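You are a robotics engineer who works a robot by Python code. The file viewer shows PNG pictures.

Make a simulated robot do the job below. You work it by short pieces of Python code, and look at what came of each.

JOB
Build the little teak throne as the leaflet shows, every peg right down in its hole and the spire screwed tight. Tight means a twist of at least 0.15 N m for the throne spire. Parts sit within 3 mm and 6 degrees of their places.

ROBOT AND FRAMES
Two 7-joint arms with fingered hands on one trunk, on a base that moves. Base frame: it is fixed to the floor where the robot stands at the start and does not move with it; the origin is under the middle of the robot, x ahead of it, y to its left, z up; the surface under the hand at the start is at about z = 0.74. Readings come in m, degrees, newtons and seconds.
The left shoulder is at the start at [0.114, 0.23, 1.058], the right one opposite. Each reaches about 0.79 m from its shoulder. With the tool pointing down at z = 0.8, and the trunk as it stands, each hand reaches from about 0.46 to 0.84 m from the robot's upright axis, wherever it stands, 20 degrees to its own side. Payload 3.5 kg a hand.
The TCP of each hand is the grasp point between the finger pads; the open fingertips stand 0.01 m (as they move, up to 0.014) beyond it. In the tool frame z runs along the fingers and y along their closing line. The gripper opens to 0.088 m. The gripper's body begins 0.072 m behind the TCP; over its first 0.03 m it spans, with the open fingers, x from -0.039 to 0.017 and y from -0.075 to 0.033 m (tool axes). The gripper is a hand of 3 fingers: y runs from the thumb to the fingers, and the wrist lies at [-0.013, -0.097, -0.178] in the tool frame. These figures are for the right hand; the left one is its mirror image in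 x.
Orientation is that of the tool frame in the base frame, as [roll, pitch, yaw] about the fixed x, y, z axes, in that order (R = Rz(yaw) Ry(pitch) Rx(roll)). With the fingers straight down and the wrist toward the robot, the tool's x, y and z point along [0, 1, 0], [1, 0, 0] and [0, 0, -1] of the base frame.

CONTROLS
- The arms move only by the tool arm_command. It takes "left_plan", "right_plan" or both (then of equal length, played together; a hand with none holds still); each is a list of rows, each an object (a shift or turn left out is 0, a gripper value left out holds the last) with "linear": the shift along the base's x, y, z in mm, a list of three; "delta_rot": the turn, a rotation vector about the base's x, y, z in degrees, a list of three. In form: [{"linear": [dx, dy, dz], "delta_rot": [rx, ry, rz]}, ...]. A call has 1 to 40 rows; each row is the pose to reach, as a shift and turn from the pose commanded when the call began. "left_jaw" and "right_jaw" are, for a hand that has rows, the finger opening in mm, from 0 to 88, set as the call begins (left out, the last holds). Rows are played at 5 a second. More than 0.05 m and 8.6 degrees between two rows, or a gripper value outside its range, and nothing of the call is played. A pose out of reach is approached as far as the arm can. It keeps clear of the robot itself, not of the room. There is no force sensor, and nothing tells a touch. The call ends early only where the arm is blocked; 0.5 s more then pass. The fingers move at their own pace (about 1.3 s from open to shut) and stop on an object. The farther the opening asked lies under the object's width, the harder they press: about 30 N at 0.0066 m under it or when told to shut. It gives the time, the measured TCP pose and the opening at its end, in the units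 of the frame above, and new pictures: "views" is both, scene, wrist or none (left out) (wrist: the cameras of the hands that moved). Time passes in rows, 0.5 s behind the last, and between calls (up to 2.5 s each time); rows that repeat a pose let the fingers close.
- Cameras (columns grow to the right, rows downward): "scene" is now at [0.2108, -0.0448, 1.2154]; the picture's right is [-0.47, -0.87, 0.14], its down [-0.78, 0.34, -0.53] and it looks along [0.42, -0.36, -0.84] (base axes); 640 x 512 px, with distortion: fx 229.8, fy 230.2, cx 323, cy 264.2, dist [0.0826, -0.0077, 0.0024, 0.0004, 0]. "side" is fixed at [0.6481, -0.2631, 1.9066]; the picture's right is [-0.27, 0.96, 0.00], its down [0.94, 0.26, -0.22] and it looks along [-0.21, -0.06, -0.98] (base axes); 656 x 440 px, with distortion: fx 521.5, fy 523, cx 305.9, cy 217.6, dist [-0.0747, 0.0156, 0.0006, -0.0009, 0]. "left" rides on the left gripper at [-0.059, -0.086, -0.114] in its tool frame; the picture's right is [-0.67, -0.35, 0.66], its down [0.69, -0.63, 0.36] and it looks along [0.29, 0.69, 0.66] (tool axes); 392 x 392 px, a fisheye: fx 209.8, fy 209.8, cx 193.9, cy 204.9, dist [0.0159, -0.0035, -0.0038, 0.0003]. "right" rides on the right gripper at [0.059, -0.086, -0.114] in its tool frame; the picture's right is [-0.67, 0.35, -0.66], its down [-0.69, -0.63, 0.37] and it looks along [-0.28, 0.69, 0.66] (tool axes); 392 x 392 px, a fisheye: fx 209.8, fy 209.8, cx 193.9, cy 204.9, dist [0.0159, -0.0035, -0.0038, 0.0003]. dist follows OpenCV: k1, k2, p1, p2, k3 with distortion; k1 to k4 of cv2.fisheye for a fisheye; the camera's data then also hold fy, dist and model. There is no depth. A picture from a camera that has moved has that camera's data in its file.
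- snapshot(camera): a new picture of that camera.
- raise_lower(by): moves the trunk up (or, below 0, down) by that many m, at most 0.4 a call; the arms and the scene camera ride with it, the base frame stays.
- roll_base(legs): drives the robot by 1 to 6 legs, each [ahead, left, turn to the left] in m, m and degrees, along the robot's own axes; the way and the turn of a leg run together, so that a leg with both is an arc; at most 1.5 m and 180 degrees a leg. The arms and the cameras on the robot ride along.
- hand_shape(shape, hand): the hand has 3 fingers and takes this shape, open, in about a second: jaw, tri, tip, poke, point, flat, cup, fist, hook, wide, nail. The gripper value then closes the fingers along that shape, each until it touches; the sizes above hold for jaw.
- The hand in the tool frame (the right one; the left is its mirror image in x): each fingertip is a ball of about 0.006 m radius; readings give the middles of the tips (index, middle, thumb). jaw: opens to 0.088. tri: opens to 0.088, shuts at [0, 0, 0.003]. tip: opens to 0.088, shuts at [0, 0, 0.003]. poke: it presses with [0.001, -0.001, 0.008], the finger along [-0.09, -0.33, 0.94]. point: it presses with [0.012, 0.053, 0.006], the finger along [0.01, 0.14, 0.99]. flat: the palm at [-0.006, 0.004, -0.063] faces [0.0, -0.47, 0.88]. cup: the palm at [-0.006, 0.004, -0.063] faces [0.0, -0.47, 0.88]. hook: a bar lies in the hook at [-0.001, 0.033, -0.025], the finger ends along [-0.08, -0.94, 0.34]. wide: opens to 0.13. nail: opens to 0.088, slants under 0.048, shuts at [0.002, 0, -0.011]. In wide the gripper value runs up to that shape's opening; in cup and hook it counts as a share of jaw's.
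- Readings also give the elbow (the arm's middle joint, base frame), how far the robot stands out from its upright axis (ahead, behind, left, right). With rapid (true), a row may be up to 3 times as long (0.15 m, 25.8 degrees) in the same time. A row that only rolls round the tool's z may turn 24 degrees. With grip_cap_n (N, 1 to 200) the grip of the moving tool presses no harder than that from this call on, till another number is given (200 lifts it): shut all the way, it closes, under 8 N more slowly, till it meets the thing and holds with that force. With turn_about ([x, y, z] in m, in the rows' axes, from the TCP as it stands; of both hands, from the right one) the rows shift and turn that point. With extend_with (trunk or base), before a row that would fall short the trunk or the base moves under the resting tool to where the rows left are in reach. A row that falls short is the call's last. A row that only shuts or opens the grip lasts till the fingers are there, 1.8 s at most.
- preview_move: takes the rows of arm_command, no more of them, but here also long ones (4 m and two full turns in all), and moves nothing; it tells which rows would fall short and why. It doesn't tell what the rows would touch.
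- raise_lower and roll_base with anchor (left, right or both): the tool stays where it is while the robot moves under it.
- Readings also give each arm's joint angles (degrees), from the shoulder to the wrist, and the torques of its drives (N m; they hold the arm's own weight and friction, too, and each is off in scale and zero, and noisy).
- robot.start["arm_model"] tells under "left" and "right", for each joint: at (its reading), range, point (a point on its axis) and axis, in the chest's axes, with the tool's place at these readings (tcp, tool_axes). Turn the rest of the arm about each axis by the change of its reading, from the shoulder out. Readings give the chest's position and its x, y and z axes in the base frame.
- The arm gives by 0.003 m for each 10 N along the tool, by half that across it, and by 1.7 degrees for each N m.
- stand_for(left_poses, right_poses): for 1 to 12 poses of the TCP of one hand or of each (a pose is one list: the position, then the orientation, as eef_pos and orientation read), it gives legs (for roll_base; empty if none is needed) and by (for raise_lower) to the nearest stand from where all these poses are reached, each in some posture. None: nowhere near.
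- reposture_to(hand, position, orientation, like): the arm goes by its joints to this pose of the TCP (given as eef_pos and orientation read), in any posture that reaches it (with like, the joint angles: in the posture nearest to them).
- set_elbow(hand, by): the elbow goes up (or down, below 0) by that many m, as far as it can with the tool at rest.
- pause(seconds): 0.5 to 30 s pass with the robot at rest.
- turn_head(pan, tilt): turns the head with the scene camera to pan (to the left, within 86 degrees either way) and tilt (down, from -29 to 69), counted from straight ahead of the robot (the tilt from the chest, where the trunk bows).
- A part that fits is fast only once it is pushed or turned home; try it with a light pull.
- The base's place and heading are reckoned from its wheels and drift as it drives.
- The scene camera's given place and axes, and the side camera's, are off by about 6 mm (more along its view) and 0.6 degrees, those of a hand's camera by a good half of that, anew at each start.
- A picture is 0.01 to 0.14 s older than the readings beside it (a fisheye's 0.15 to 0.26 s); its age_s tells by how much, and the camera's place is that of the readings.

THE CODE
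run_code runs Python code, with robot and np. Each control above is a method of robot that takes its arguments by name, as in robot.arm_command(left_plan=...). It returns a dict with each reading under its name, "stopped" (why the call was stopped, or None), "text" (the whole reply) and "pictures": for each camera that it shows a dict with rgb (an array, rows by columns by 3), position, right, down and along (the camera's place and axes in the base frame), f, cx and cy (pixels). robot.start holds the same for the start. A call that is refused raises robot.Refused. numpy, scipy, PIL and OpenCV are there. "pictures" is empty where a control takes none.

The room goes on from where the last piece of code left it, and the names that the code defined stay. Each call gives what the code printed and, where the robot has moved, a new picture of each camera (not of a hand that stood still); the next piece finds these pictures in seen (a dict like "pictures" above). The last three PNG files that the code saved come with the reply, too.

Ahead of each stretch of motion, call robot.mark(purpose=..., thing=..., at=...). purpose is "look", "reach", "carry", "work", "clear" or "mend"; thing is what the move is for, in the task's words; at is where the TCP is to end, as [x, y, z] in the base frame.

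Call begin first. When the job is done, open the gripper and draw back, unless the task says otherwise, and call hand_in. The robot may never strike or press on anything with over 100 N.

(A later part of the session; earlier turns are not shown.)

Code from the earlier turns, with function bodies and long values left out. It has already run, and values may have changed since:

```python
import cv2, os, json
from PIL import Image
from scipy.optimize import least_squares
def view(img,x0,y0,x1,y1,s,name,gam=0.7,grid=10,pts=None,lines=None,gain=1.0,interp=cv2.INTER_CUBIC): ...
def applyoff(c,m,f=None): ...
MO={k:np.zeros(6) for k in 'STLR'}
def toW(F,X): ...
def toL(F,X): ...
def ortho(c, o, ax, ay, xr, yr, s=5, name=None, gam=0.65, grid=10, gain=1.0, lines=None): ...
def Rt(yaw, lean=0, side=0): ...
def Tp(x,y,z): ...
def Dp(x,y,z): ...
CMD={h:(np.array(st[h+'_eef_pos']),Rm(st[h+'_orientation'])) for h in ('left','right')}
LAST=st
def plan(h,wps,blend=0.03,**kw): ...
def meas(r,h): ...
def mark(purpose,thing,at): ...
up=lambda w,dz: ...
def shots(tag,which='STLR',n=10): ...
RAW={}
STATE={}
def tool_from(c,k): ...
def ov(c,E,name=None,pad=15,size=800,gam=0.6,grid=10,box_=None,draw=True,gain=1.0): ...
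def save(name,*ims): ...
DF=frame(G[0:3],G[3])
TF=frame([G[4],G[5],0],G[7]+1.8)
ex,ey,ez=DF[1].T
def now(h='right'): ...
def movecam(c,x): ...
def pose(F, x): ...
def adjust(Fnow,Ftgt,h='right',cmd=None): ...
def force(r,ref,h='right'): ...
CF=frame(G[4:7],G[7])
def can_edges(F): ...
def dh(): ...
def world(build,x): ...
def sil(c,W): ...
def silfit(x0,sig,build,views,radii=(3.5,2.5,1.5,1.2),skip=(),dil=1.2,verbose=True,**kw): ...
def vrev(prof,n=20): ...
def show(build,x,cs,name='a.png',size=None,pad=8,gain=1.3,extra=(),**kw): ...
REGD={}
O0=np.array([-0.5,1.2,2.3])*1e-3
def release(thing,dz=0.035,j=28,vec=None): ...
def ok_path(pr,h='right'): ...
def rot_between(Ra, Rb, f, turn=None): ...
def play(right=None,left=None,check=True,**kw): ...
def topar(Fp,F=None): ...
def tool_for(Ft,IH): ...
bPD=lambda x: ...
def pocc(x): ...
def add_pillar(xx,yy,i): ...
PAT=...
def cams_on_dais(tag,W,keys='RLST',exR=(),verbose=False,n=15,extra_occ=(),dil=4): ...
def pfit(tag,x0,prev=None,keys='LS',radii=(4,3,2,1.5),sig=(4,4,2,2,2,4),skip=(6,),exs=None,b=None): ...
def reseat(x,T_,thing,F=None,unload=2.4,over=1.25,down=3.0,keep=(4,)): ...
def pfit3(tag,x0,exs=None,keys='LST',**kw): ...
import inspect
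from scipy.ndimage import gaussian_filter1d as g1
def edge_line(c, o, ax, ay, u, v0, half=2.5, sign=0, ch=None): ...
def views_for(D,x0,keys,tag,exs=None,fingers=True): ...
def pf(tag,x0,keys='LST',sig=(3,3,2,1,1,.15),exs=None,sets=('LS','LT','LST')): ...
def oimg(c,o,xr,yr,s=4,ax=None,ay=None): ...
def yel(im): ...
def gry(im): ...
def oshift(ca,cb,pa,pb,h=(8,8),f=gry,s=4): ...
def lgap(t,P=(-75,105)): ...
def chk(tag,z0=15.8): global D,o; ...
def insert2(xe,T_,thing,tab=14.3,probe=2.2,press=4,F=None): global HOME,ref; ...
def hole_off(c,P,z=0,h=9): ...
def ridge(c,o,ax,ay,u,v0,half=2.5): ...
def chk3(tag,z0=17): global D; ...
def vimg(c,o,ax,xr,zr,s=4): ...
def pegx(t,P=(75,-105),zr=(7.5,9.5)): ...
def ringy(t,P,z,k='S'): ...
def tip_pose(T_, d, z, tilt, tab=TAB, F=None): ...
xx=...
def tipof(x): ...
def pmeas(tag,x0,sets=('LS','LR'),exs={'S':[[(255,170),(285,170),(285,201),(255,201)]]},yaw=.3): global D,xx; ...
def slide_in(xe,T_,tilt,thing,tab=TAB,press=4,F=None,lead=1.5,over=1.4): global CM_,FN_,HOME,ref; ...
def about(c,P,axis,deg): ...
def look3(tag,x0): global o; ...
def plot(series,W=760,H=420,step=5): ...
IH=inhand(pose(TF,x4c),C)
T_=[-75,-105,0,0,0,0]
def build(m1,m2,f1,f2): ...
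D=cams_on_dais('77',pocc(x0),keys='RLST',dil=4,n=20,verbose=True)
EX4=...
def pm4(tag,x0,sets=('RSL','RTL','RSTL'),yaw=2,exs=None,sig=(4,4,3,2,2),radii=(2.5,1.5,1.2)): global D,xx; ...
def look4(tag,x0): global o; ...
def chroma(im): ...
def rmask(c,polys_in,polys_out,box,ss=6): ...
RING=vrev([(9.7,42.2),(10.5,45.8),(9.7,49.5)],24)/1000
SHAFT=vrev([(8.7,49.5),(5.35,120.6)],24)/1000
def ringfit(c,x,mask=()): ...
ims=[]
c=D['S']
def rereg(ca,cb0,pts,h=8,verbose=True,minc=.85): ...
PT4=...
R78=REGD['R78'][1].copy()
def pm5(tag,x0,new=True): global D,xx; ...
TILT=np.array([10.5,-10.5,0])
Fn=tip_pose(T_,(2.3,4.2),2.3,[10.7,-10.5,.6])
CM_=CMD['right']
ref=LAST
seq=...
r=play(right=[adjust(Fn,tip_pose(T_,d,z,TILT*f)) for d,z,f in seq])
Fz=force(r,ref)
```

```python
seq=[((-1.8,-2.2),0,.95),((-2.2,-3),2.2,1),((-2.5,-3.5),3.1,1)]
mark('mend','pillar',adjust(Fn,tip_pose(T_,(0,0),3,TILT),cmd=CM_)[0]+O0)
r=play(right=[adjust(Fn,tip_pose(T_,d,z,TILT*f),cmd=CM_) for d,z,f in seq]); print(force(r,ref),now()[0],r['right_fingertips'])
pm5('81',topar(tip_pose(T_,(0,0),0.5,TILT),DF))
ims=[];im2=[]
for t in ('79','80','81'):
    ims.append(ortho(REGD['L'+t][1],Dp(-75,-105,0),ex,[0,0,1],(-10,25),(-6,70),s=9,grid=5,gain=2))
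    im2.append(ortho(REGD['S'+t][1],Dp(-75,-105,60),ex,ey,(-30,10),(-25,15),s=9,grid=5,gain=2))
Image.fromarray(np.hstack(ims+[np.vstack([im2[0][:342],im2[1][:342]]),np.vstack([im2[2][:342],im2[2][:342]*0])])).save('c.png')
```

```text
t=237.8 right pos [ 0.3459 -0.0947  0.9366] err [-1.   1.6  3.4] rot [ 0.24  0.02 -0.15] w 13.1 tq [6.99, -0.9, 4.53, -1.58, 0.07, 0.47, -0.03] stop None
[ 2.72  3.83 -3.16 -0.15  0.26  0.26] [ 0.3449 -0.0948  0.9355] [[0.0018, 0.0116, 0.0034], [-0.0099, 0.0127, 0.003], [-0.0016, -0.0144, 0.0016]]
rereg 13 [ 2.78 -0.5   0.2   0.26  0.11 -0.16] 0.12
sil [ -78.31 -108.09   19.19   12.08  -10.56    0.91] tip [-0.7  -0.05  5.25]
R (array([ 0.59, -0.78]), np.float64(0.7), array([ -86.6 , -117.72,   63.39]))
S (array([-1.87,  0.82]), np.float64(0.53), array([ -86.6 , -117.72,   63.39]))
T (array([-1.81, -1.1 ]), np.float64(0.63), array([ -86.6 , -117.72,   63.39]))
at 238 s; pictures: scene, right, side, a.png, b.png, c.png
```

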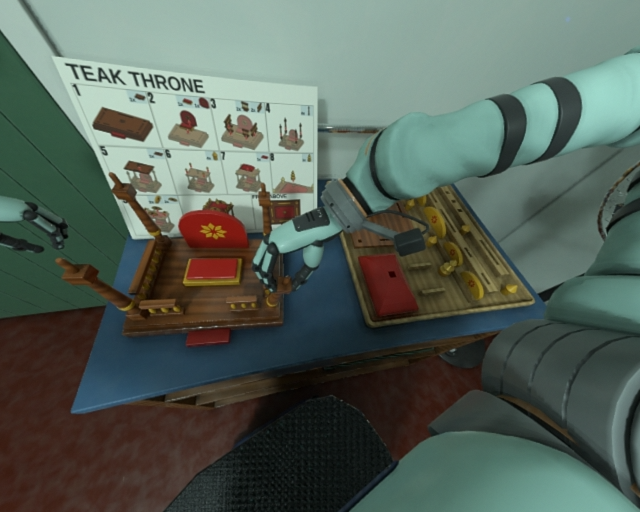

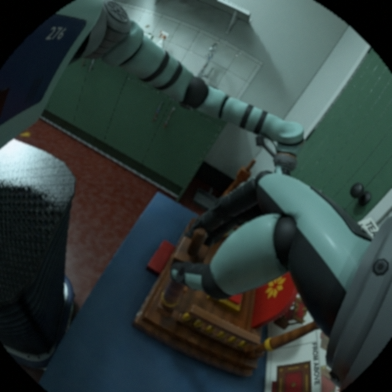

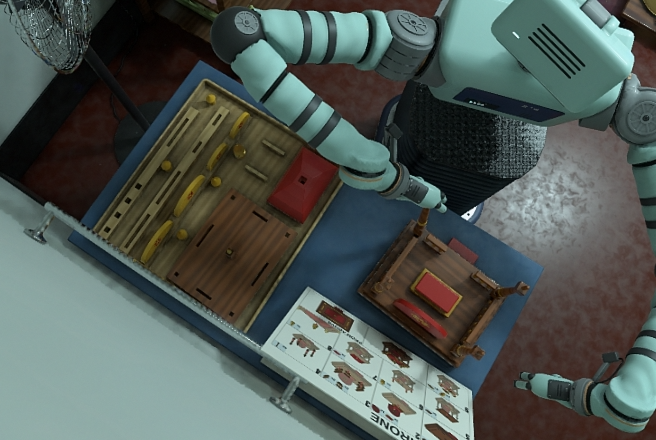

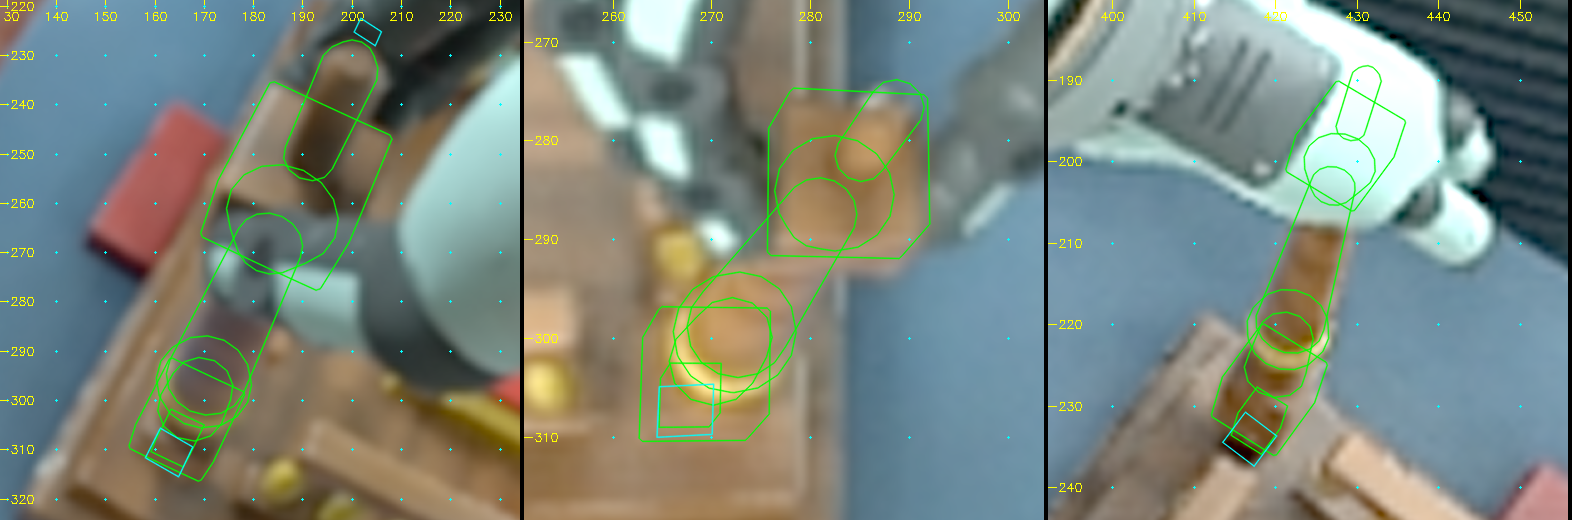

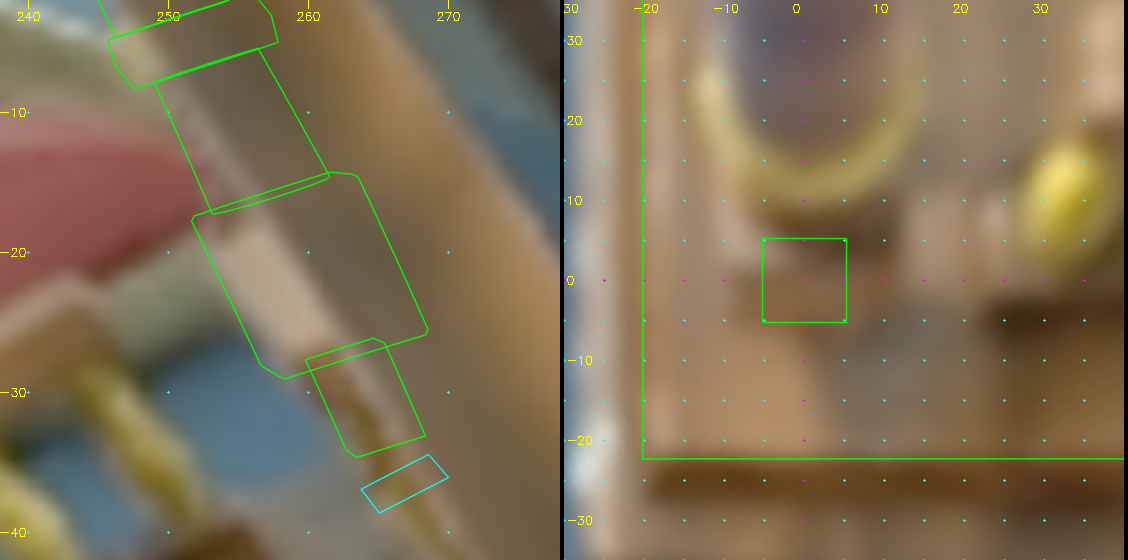

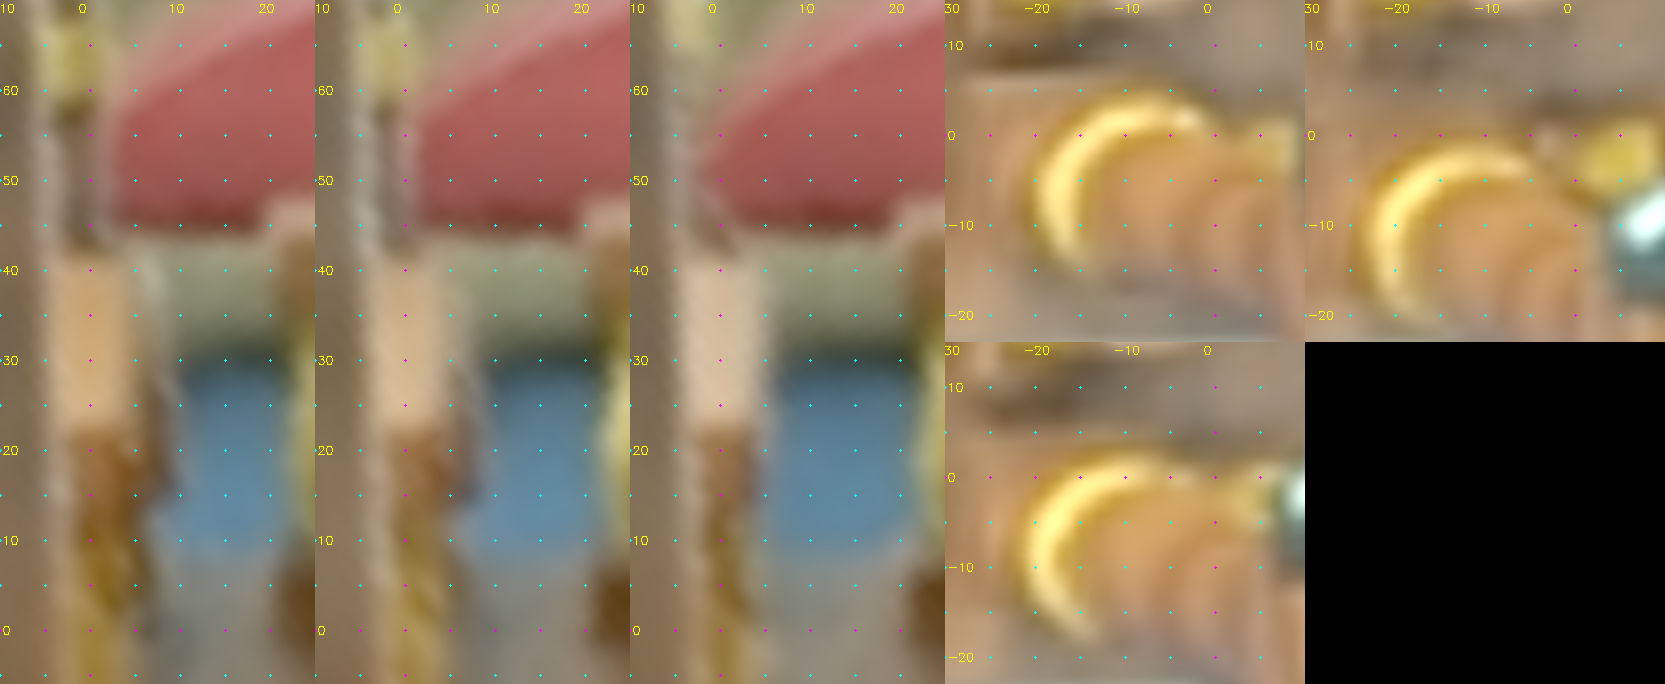

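```python
def vshift(ca,cb,P,h,f=gry,ax=None,s=4,m=6):
    ax=ex if ax is None else ax; up_=np.array([0,0,1.])
    A=f(oimg(ca,P,(-h[0],h[0]),(-h[1],h[1]),s,ax,up_)); B=f(oimg(cb,P,(-h[0]-m,h[0]+m),(-h[1]-m,h[1]+m),s,ax,up_))
    mm=cv2.matchTemplate(B,A,cv2.TM_CCOEFF_NORMED); j,i=np.unravel_index(mm.argmax(),mm.shape); return np.array([i,j])/s-m,round(float(mm.max()),2)
def lz(t):
    c=REGD['L'+t][1]; zz=np.arange(45,72,.25); im=vimg(c,Dp(-75,-105,0),ex,(-3.2,-.2),(45,72)); y_=yel(im).mean(1); g=g1(y_,4,order=1); return zz[np.argmax(g)]
RR={}
def rr(t):
    if t not in RR:
        nomc=applyoff(RAW['R'+t],MO['R']); nomc.img=RAW['R'+t].img; RR[t]=nomc if t=='80' else rereg(rr('80'),nomc,PT4,verbose=False)
    return RR[t]
def diff4(t):
    S0,S1=REGD['S80'][1],REGD['S'+t][1]
    rs=oshift(S0,S1,Dp(-90,-112,60),Dp(-90,-112,60),(8,10),yel); cs=oshift(S0,S1,Dp(-103.5,-132,160),Dp(-103.5,-132,160),(11,10),gry)
    rR=oshift(rr('80'),rr(t),Dp(-84,-120,60),Dp(-84,-120,60),(12,7),yel); rT=oshift(REGD['T80'][1],REGD['T'+t][1],Dp(-80,-114,60),Dp(-80,-114,60),(10,13),yel)
    dh_=(toL(DF,.5*(tool_from(RAW['R'+t],'R')[0]+meas(STATE[t][0],'right')[0]))-toL(DF,.5*(tool_from(RAW['R80'],'R')[0]+meas(STATE['80'][0],'right')[0])))*1000
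    l=lz(t)-lz('80')
    # unknown ring shift (dx,dy,dz): plane shifts = d_xy + dz*(ray slope)
    A=[];b=[]
    for c,(s,cc),w_ in ((S1,rs,1),(rr(t),rR,1),(REGD['T'+t][1],rT,.5)):
        v=np.array([-85,-114,60])-toL(DF,c.p)*1000; k=-v[:2]/v[2]
        A+=[w_*np.array([1,0,k[0]]),w_*np.array([0,1,k[1]])]; b+=[w_*s[0],w_*s[1]]
    A.append(1.5*np.array([0,-98/400,1])); b.append(1.5*l)
    d=np.linalg.lstsq(np.array(A),np.array(b),rcond=None)[0]
    v=np.array([-103,-132,160])-toL(DF,S1.p)*1000; top=cs[0]+d[2]*v[:2]/v[2]
    tip=d[:2]+(d[:2]-top)*.59; dt=(top-d[:2])/102.5
    dzt=d[2]-60.3*0.19*(dt[0]+dt[1])
    print(t,'ringS',rs,'R',rR,'T',rT,'capS',cs,'Lz',l,'\n   ring',d.round(2),'res',(np.array(A)@d-b).round(1),'top',top.round(2),'hand',dh_.round(1),'\n   tip shift',tip.round(2),round(dzt,2),'dtilt',np.degrees([-dt[1],dt[0]]).round(2))
    return np.r_[tip,dzt],np.degrees([-dt[1],dt[0],0])
for t in ('79','81'): diff4(t)
```

```text
79 ringS (array([1.49, 1.56], dtype=float32), 0.974) R (array([1.58, 3.84], dtype=float32), 0.968) T (array([0.53, 1.57], dtype=float32), 0.97) capS (array([3.05, 1.82], dtype=float32), 0.913) Lz -0.75 
   ring [1.38 2.59 0.19] res [-0.   1.  -0.2 -1.1  0.4  0.5  0.5] top [2.95 1.82] hand [0.6 2.3 2.6] 
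   tip shift [0.45 3.05] 0.1 dtilt [0.43 0.88]
81 ringS (array([-2.01, -3.31], dtype=float32), 0.983) R (array([-2.65, -2.49], dtype=float32), 0.953) T (array([-4.66, -3.35], dtype=float32), 0.943) capS (array([-2.32, -6.14], dtype=float32), 0.783) Lz 7.75 
   ring [-4.11 -4.95  6.09] res [ 0.6 -1.2 -0.2  1.3 -0.7 -0.6 -0.7] top [-5.57 -6.28] hand [-4.5 -6.8  3.8] 
   tip shift [-3.26 -4.16] 6.4 dtilt [ 0.75 -0.81]
at 238 s; pictures: none, as the robot has not moved
```

```python
TILT=np.array([11.9,-11.2,0]); Fn=tip_pose(T_,(-1.3,-1.2),3.3,[11.9,-11.2,.6]); CM_=CMD['right']; ref=LAST
seq=[((1.2,1.2),3.1),((2.2,2.2),1.8),((1.8,1.8),.4)]
mark('carry','pillar',adjust(Fn,pose(DF,T_))[0]+O0)
r=play(right=[adjust(Fn,tip_pose(T_,d,z,TILT),cmd=CM_) for d,z in seq]); print(force(r,ref),now()[0],r['right_fingertips'])
D=cams_on_dais('82',pocc(xx),keys='RLST',dil=4,n=25); diff4('82')
ims=[];im2=[]
for t in ('79','80','82'):
    ims.append(ortho(REGD['L'+t][1],Dp(-75,-105,0),ex,[0,0,1],(-10,25),(-6,70),s=9,grid=5,gain=2))
    im2.append(ortho(rr(t),Dp(-75,-105,0),ex,ey,(-20,30),(-20,30),s=9,grid=5,gain=2.5))
save('a.png',*ims); save('b.png',*im2)
```

```text
t=238.8 right pos [ 0.349  -0.0928  0.9328] err [-1.8  1.7  2.5] rot [ 0.25  0.28 -0.06] w 13.1 tq [6.91, -0.89, 4.75, -1.55, 0.12, 0.32, -0.03] stop None
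[-0.14 -0.85  1.12 -0.08  0.08  0.12] [ 0.3492 -0.0915  0.9327] [[0.0018, 0.0116, 0.0034], [-0.0099, 0.0127, 0.003], [-0.0016, -0.0144, 0.0016]]
82 ringS (array([-0.65, -0.08], dtype=float32), 0.968) R (array([-0.88, -0.24], dtype=float32), 0.972) T (array([-0.83, -0.18], dtype=float32), 0.967) capS (array([-1.6, -2.9], dtype=float32), 0.853) Lz 0.5 
   ring [-0.87 -0.29  0.38] res [-0.  -0.2  0.1  0.2 -0.1 -0.  -0.1] top [-1.8  -2.91] hand [-2.1 -3.   0.5] 
   tip shift [-0.31  1.25] 0.78 dtilt [ 1.46 -0.52]
at 239 s; pictures: scene, right, side, a.png, b.png
```

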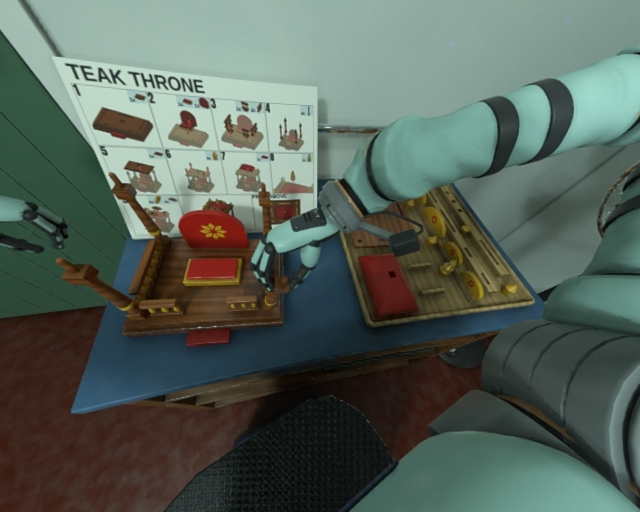

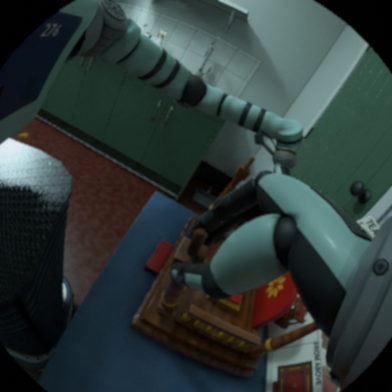

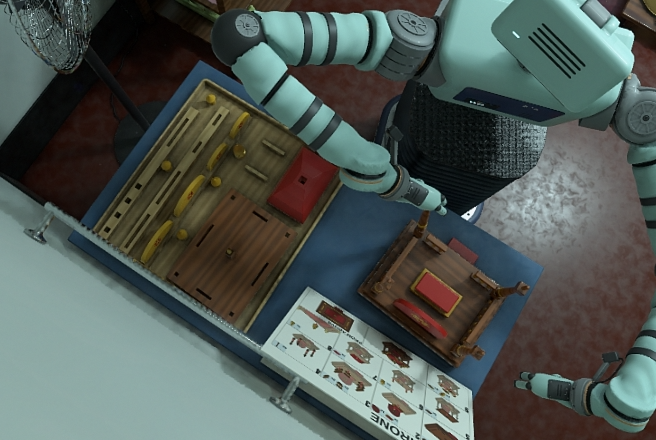

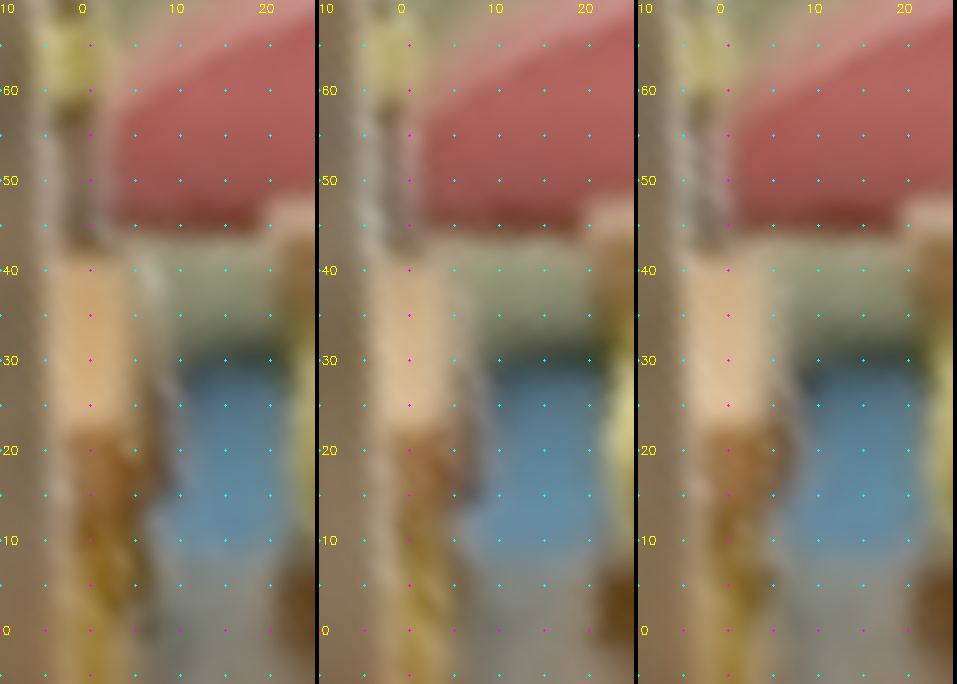

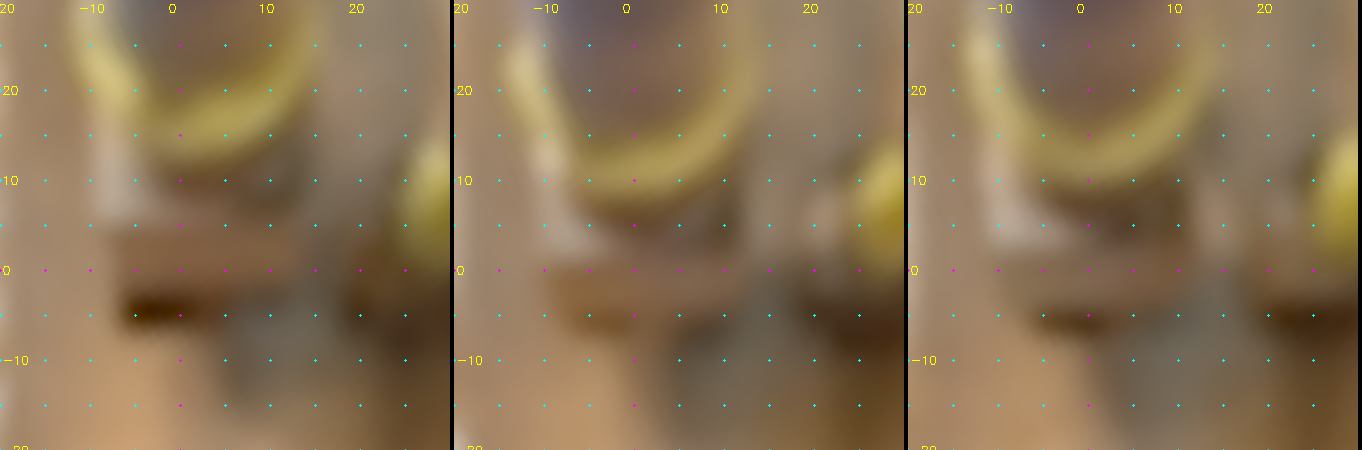

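```python
ref=LAST
seq=[((.6,-.4),.3,1),((-1.2,-2.8),.05,1),((-2.8,-5),-.3,1),((-3,-5.3),-1.3,1),((-2.5,-4.6),-2.6,1),((-1.4,-3.4),-4,.85)]
r=play(right=[adjust(Fn,tip_pose(T_,d,z,TILT*f),cmd=CM_) for d,z,f in seq]); print(force(r,ref),now()[0],r['right_fingertips'])
D=cams_on_dais('83',pocc(xx),keys='RLST',dil=4,n=25); diff4('83')
ims=[];im2=[]
for t in ('80','82','83'):
    ims.append(ortho(REGD['L'+t][1],Dp(-75,-105,0),ex,[0,0,1],(-10,25),(-6,70),s=7,grid=5,gain=2))
    im2.append(ortho(rr(t),Dp(-75,-105,0),ex,ey,(-20,30),(-20,30),s=7,grid=5,gain=2.5))
save('a.png',*ims); save('b.png',*im2)
```

```text
t=240.4 right pos [ 0.35   -0.0943  0.9286] err [-1.7  1.2  1. ] rot [-0.09 -0.2  -0.04] w 13.1 tq [7.69, 0.14, 3.94, -1.01, -0.11, 0.31, 0.02] stop None
[-3.04 -2.76 -0.47  0.11 -0.54 -0.7 ] [ 0.3503 -0.0943  0.9279] [[0.0018, 0.0116, 0.0034], [-0.0099, 0.0127, 0.003], [-0.0026, -0.015, 0.0025]]
83 ringS (array([-2.32, -2.14], dtype=float32), 0.975) R (array([-1.28, -4.3 ], dtype=float32), 0.948) T (array([ 0.33, -2.33], dtype=float32), 0.969) capS (array([-1.44, -3.67], dtype=float32), 0.876) Lz -2.75 
   ring [-0.77 -2.13 -3.32] res [ 0.1 -0.2 -0.1  0.2 -0.   0.  -0.1] top [ 0.34 -3.6 ] hand [-0.3 -4.5 -4. ] 
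   tip shift [-1.42 -1.26] -3.28 dtilt [0.82 0.62]
at 240 s; pictures: scene, right, side, a.png, b.png
```

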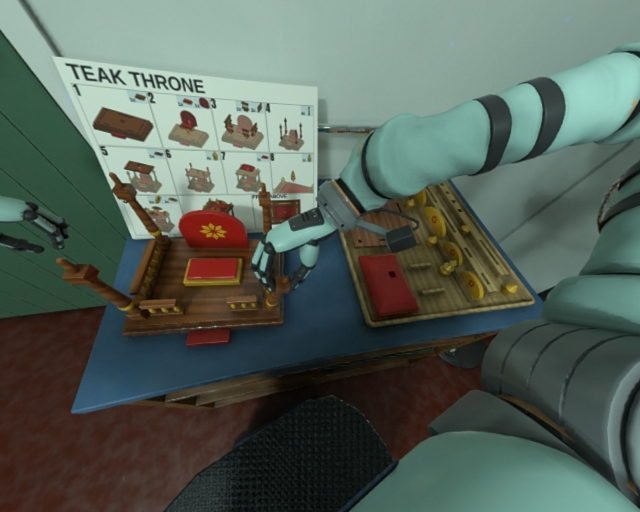

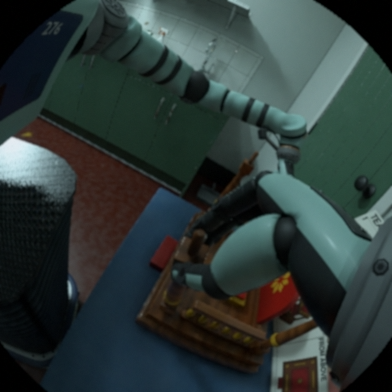

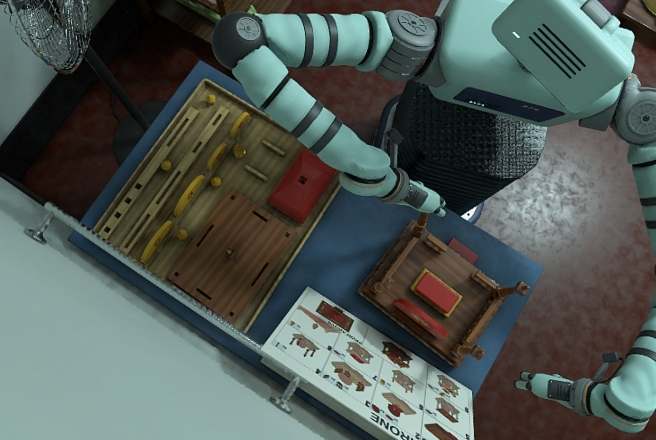

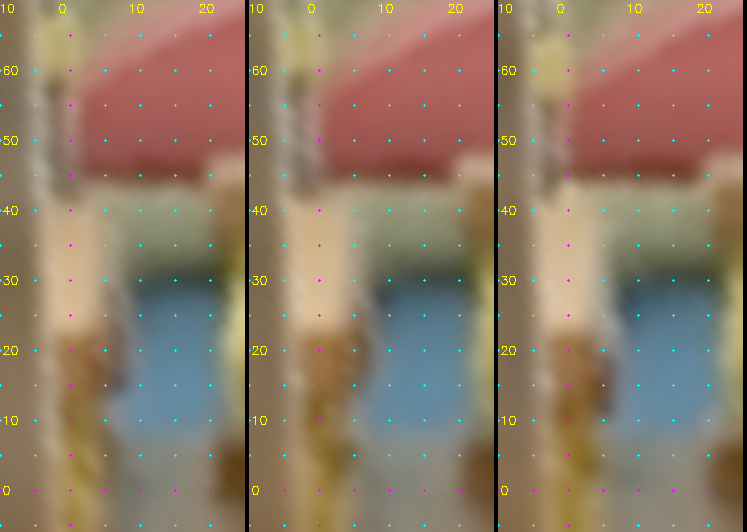

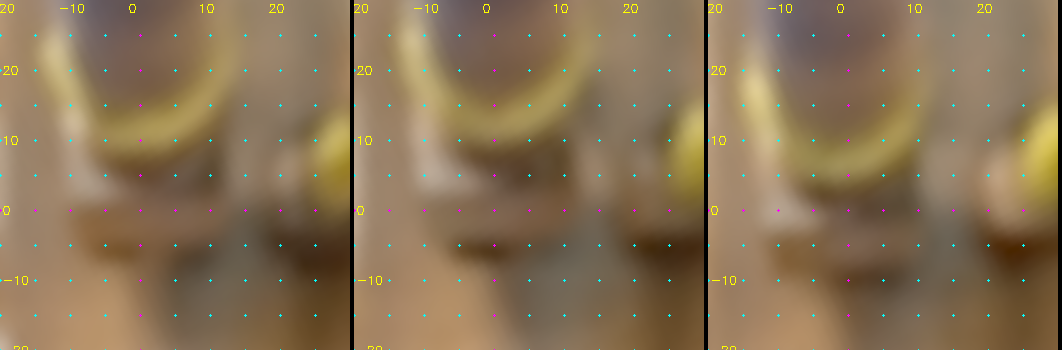

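```python
Fn2=tip_pose(T_,(.1,.6),-3.1,[11.8,-10,.5]); C2=CMD['right']; T2=np.array([11.8,-10,0])
seq=[(-4.3,.72),(-5.8,.48),(-7.8,.26),(-10.2,.08),(-13,0),(-15.2,0),(-17.3,0),(-18.8,0)]; pr=[]
for z,f in seq:
    a=adjust(Fn2,tip_pose(T_,(0,0),z,T2*f),cmd=C2); b=adjust(Fn,tip_pose(T_,(0,0),z,TILT*.85*f),cmd=CM_); pr.append((a[0],b[1]))
print((toL(DF,pr[-3][0]+O0)*1000).round(1),(toL(DF,tool_for(pose(DF,[-75,-105,0,0,0,180]),IH)[0])*1000).round(1))
mark('work','pillar',pr[-3][0]+O0); r0=LAST; r=play(right=pr); print(force(r,r0),now()[0],r['right_fingertips'])
D=cams_on_dais('84',pocc(T_),keys='RLST',dil=4,n=15)
show(bPD,np.array(T_,float),[D[k] for k in 'RST'],name='a.png',size=520,extra=dh()[:4],gain=1.8)
save('b.png',ov(D['L'],sil(D['L'],world(bPD,np.array(T_,float))),box_=(232,0,282,50),size=600,gain=1.5))
```

```text
[ -76.3 -103.1  142.8] [ -75.8 -102.8  140.9]
t=242.3 right pos [ 0.3881 -0.0756  0.9237] err [-0.3  1.5  6.3] rot [ 0.08 -0.27 -0.08] w 13.0 tq [6.26, -0.01, 2.06, -1.06, -0.98, -0.59, -0.3] stop None
[ 1.02 -2.64 -5.17 -0.09 -0.01  0.22] [ 0.3869 -0.0746  0.9238] [[0.0016, 0.0115, 0.0032], [-0.0098, 0.0122, 0.0028], [-0.0009, -0.0149, 0.0024]]
at 242 s; pictures: scene, right, side, a.png, b.png
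```

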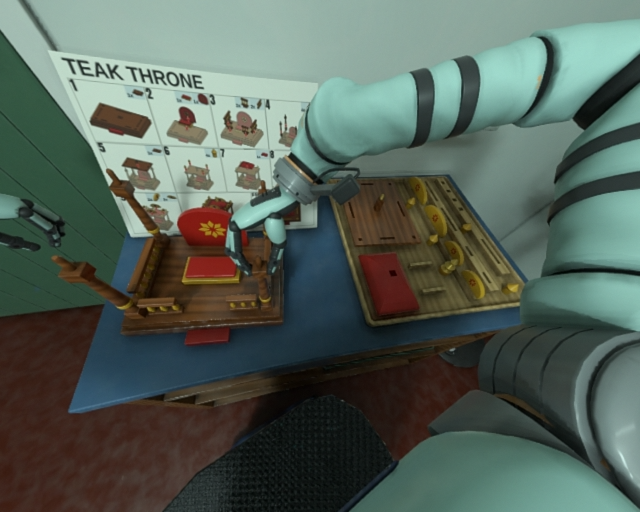

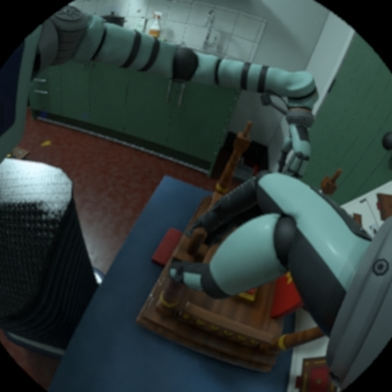

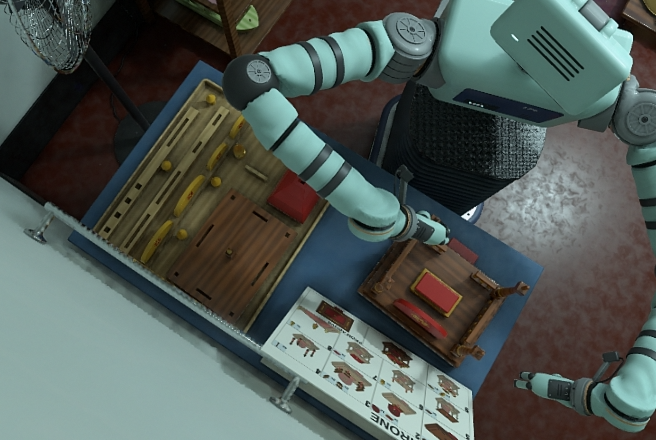

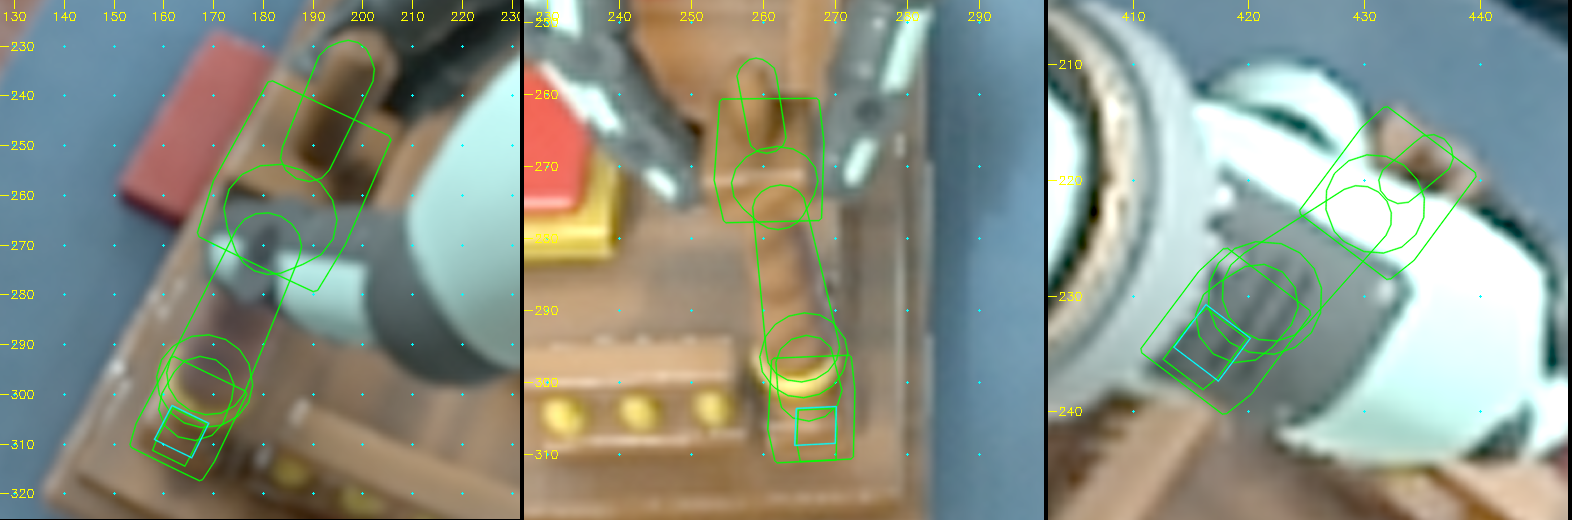

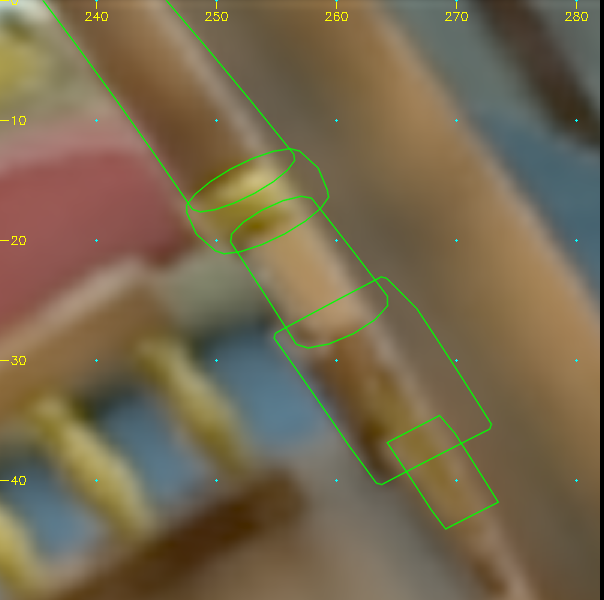

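```python
release('pillar',0.055,j=34); add_pillar(-75,-105,0)
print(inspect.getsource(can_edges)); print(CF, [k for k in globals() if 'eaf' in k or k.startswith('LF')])
D=cams_on_dais('85',[],keys='LST',n=15)
PP=[(-75,-105),(-75,105),(75,-105),(75,105)]
ims=[]
for k in 'ST':
    c=D[k]; E=sum([sil(c,world(bPD,np.array([*p,0,0,0,0.]))[:7]) for p in PP],[]); ims.append(ov(c,E,size=780,gain=1.6,pad=6))
save('a.png',*ims)
print(PAT['L'][1][:12])
for k in RAW:
    if k[0]=='R':
        p=toL(TF,RAW[k].p)*1000; m=RAW[k].proj(Tp(0,0,790))[0]
        if np.linalg.norm(p-[0,0,790])<330 and np.linalg.norm(m-196)<200: print(k,p.round(0),m.round(0))
```

```text
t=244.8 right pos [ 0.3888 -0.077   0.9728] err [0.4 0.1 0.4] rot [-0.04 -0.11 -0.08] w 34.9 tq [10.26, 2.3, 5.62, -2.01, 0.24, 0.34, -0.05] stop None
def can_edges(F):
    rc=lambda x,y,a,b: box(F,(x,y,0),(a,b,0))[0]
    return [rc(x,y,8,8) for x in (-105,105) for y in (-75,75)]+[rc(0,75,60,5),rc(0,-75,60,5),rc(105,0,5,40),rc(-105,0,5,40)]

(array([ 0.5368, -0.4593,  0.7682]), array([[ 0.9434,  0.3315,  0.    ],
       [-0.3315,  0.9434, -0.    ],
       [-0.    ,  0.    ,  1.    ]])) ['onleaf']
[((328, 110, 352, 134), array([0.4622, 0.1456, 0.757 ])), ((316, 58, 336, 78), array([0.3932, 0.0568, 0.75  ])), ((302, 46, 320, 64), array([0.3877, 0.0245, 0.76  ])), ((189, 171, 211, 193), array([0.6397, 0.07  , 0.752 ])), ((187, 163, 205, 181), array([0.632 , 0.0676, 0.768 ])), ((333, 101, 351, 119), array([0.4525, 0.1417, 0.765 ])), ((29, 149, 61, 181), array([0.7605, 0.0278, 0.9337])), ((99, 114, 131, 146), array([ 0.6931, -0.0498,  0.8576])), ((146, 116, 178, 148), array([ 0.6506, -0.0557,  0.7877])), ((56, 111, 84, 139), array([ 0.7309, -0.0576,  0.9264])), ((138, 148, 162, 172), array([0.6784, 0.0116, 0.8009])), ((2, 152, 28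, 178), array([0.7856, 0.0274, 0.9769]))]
at 245 s; pictures: scene, right, side, a.png
```

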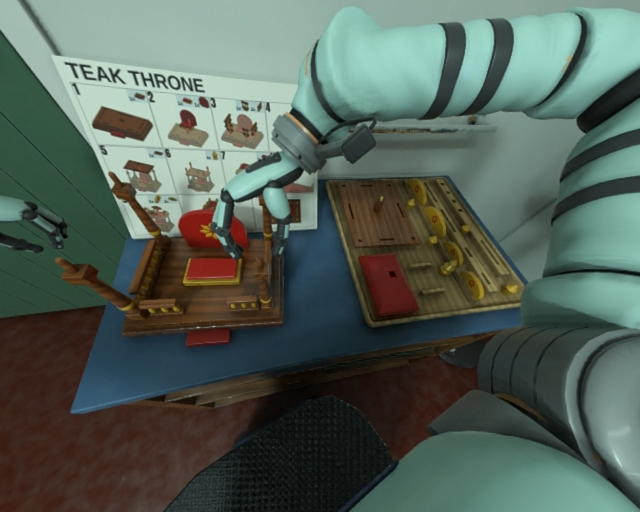

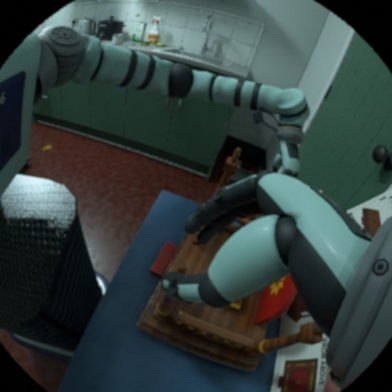

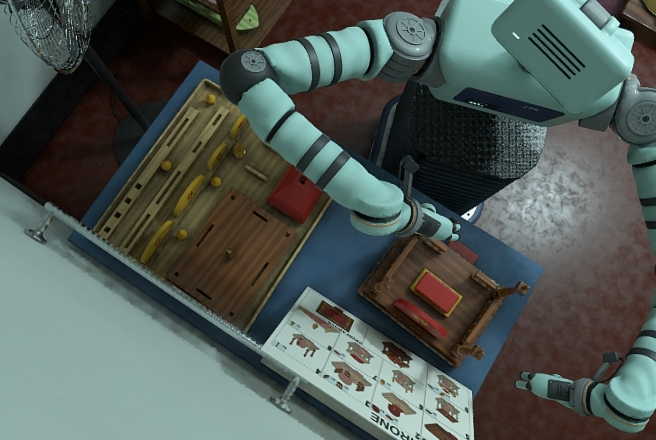

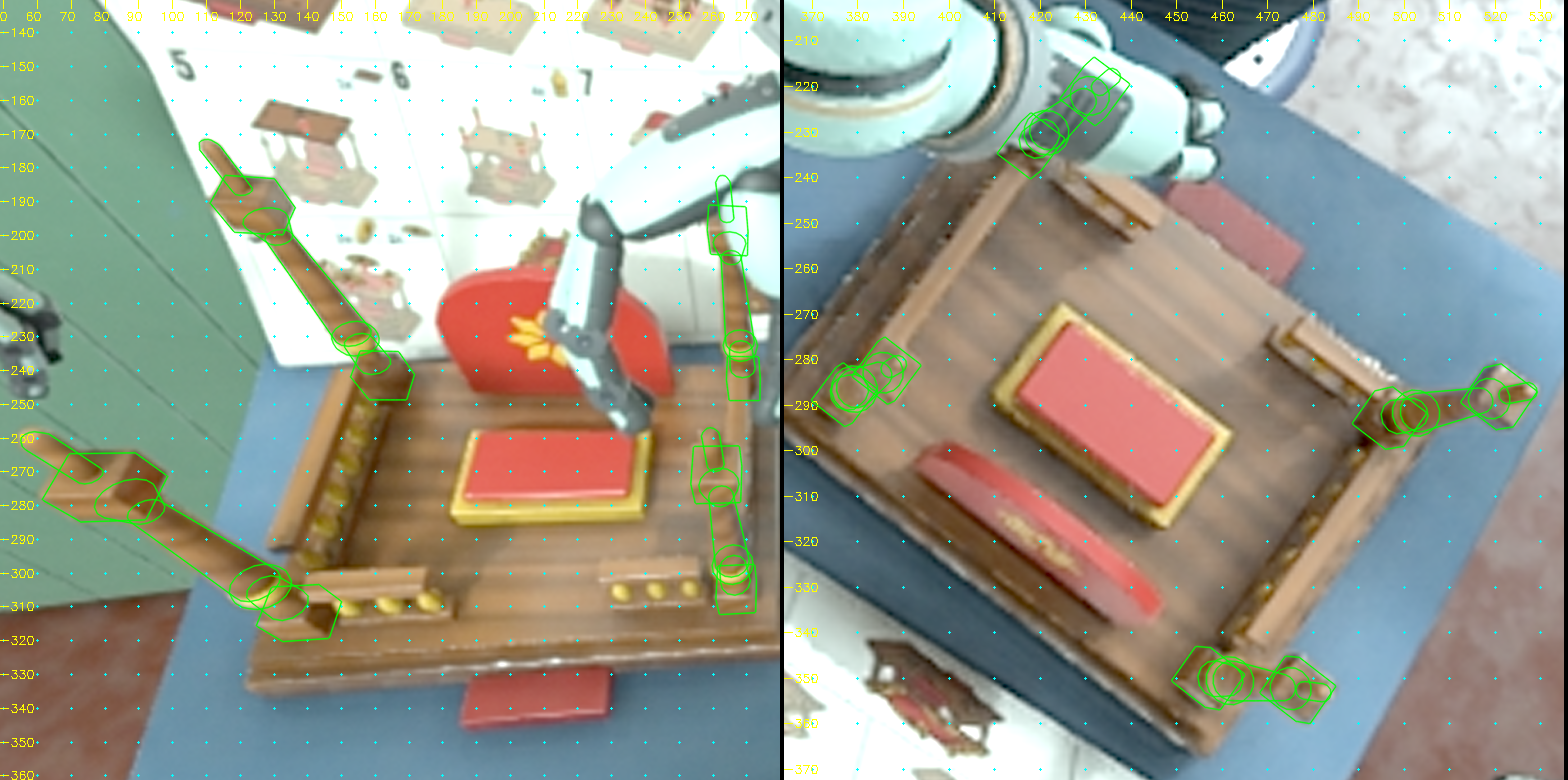

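```python
CY=-19.36; Rc=Rt(CY); Xc=CF[0]+[0,0,.022]; c0=CMD['right']
g=(Xc-O0,Rc)
wps=[(c0[0]+[0.005,-.03,.018],c0[1]),(np.array([.43,-.22,.99]),rot_between(c0[1],Rc,.4,-86.4)),(np.array([.51,-.42,.91]),rot_between(c0[1],Rc,.93,-86.4)),up(g,.075),up(g,.045)]
pr=plan('right',wps,[.03,.1,.06,.03],v0=.6,v1=.1)
pl=plan('left',[up(CMD['left'],.145)],n=len(pr)); print(len(pr),len(pl),ok_path(pr),ok_path(pl,'left'))
mark('reach','canopy',Xc+[0,0,.045]); r=play(right=pr,left=pl,rj=30); print(r['right_joint angles'],r['left_joint angles'])
C=shots('86','STLR',15); c=C['R']
save('a.png',ov(c,can_edges(CF),box_=(60,130,300,392),size=900,gain=1.5,grid=20))
save('b.png',view(C['L'].img,0,0,392,392,2.3,None,gain=1.4,grid=20))
```

```text
17 17 (True, 'every row is in reach') (True, 'every row is in reach')
t=248.6 right pos [ 0.5372 -0.4596  0.8344] err [-0.1  0.9  1.5] rot [ 0.28 -0.1  -0.04] w 31.4 tq [7.16, 3.56, 6.07, -1.33, -0.21, 0.17, -0.02] stop None
t=248.6 left pos [0.6298 0.2004 0.9722] err [-0.4  2.7  2.5] rot [-0.2  -0.03  0.25] w 10.2 tq [15.31, 4.82, 4.83, 1.53, 0.33, 0.26, 0.0] stop None
[101.0, 105.2, -101.8, 110.8, 77.3, -51.3, 77.2] [90.5, 55.6, -39.7, 66.2, 141.9, -110.3, -13.8]
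at 249 s; pictures: scene, right, left, side, a.png, b.png
```

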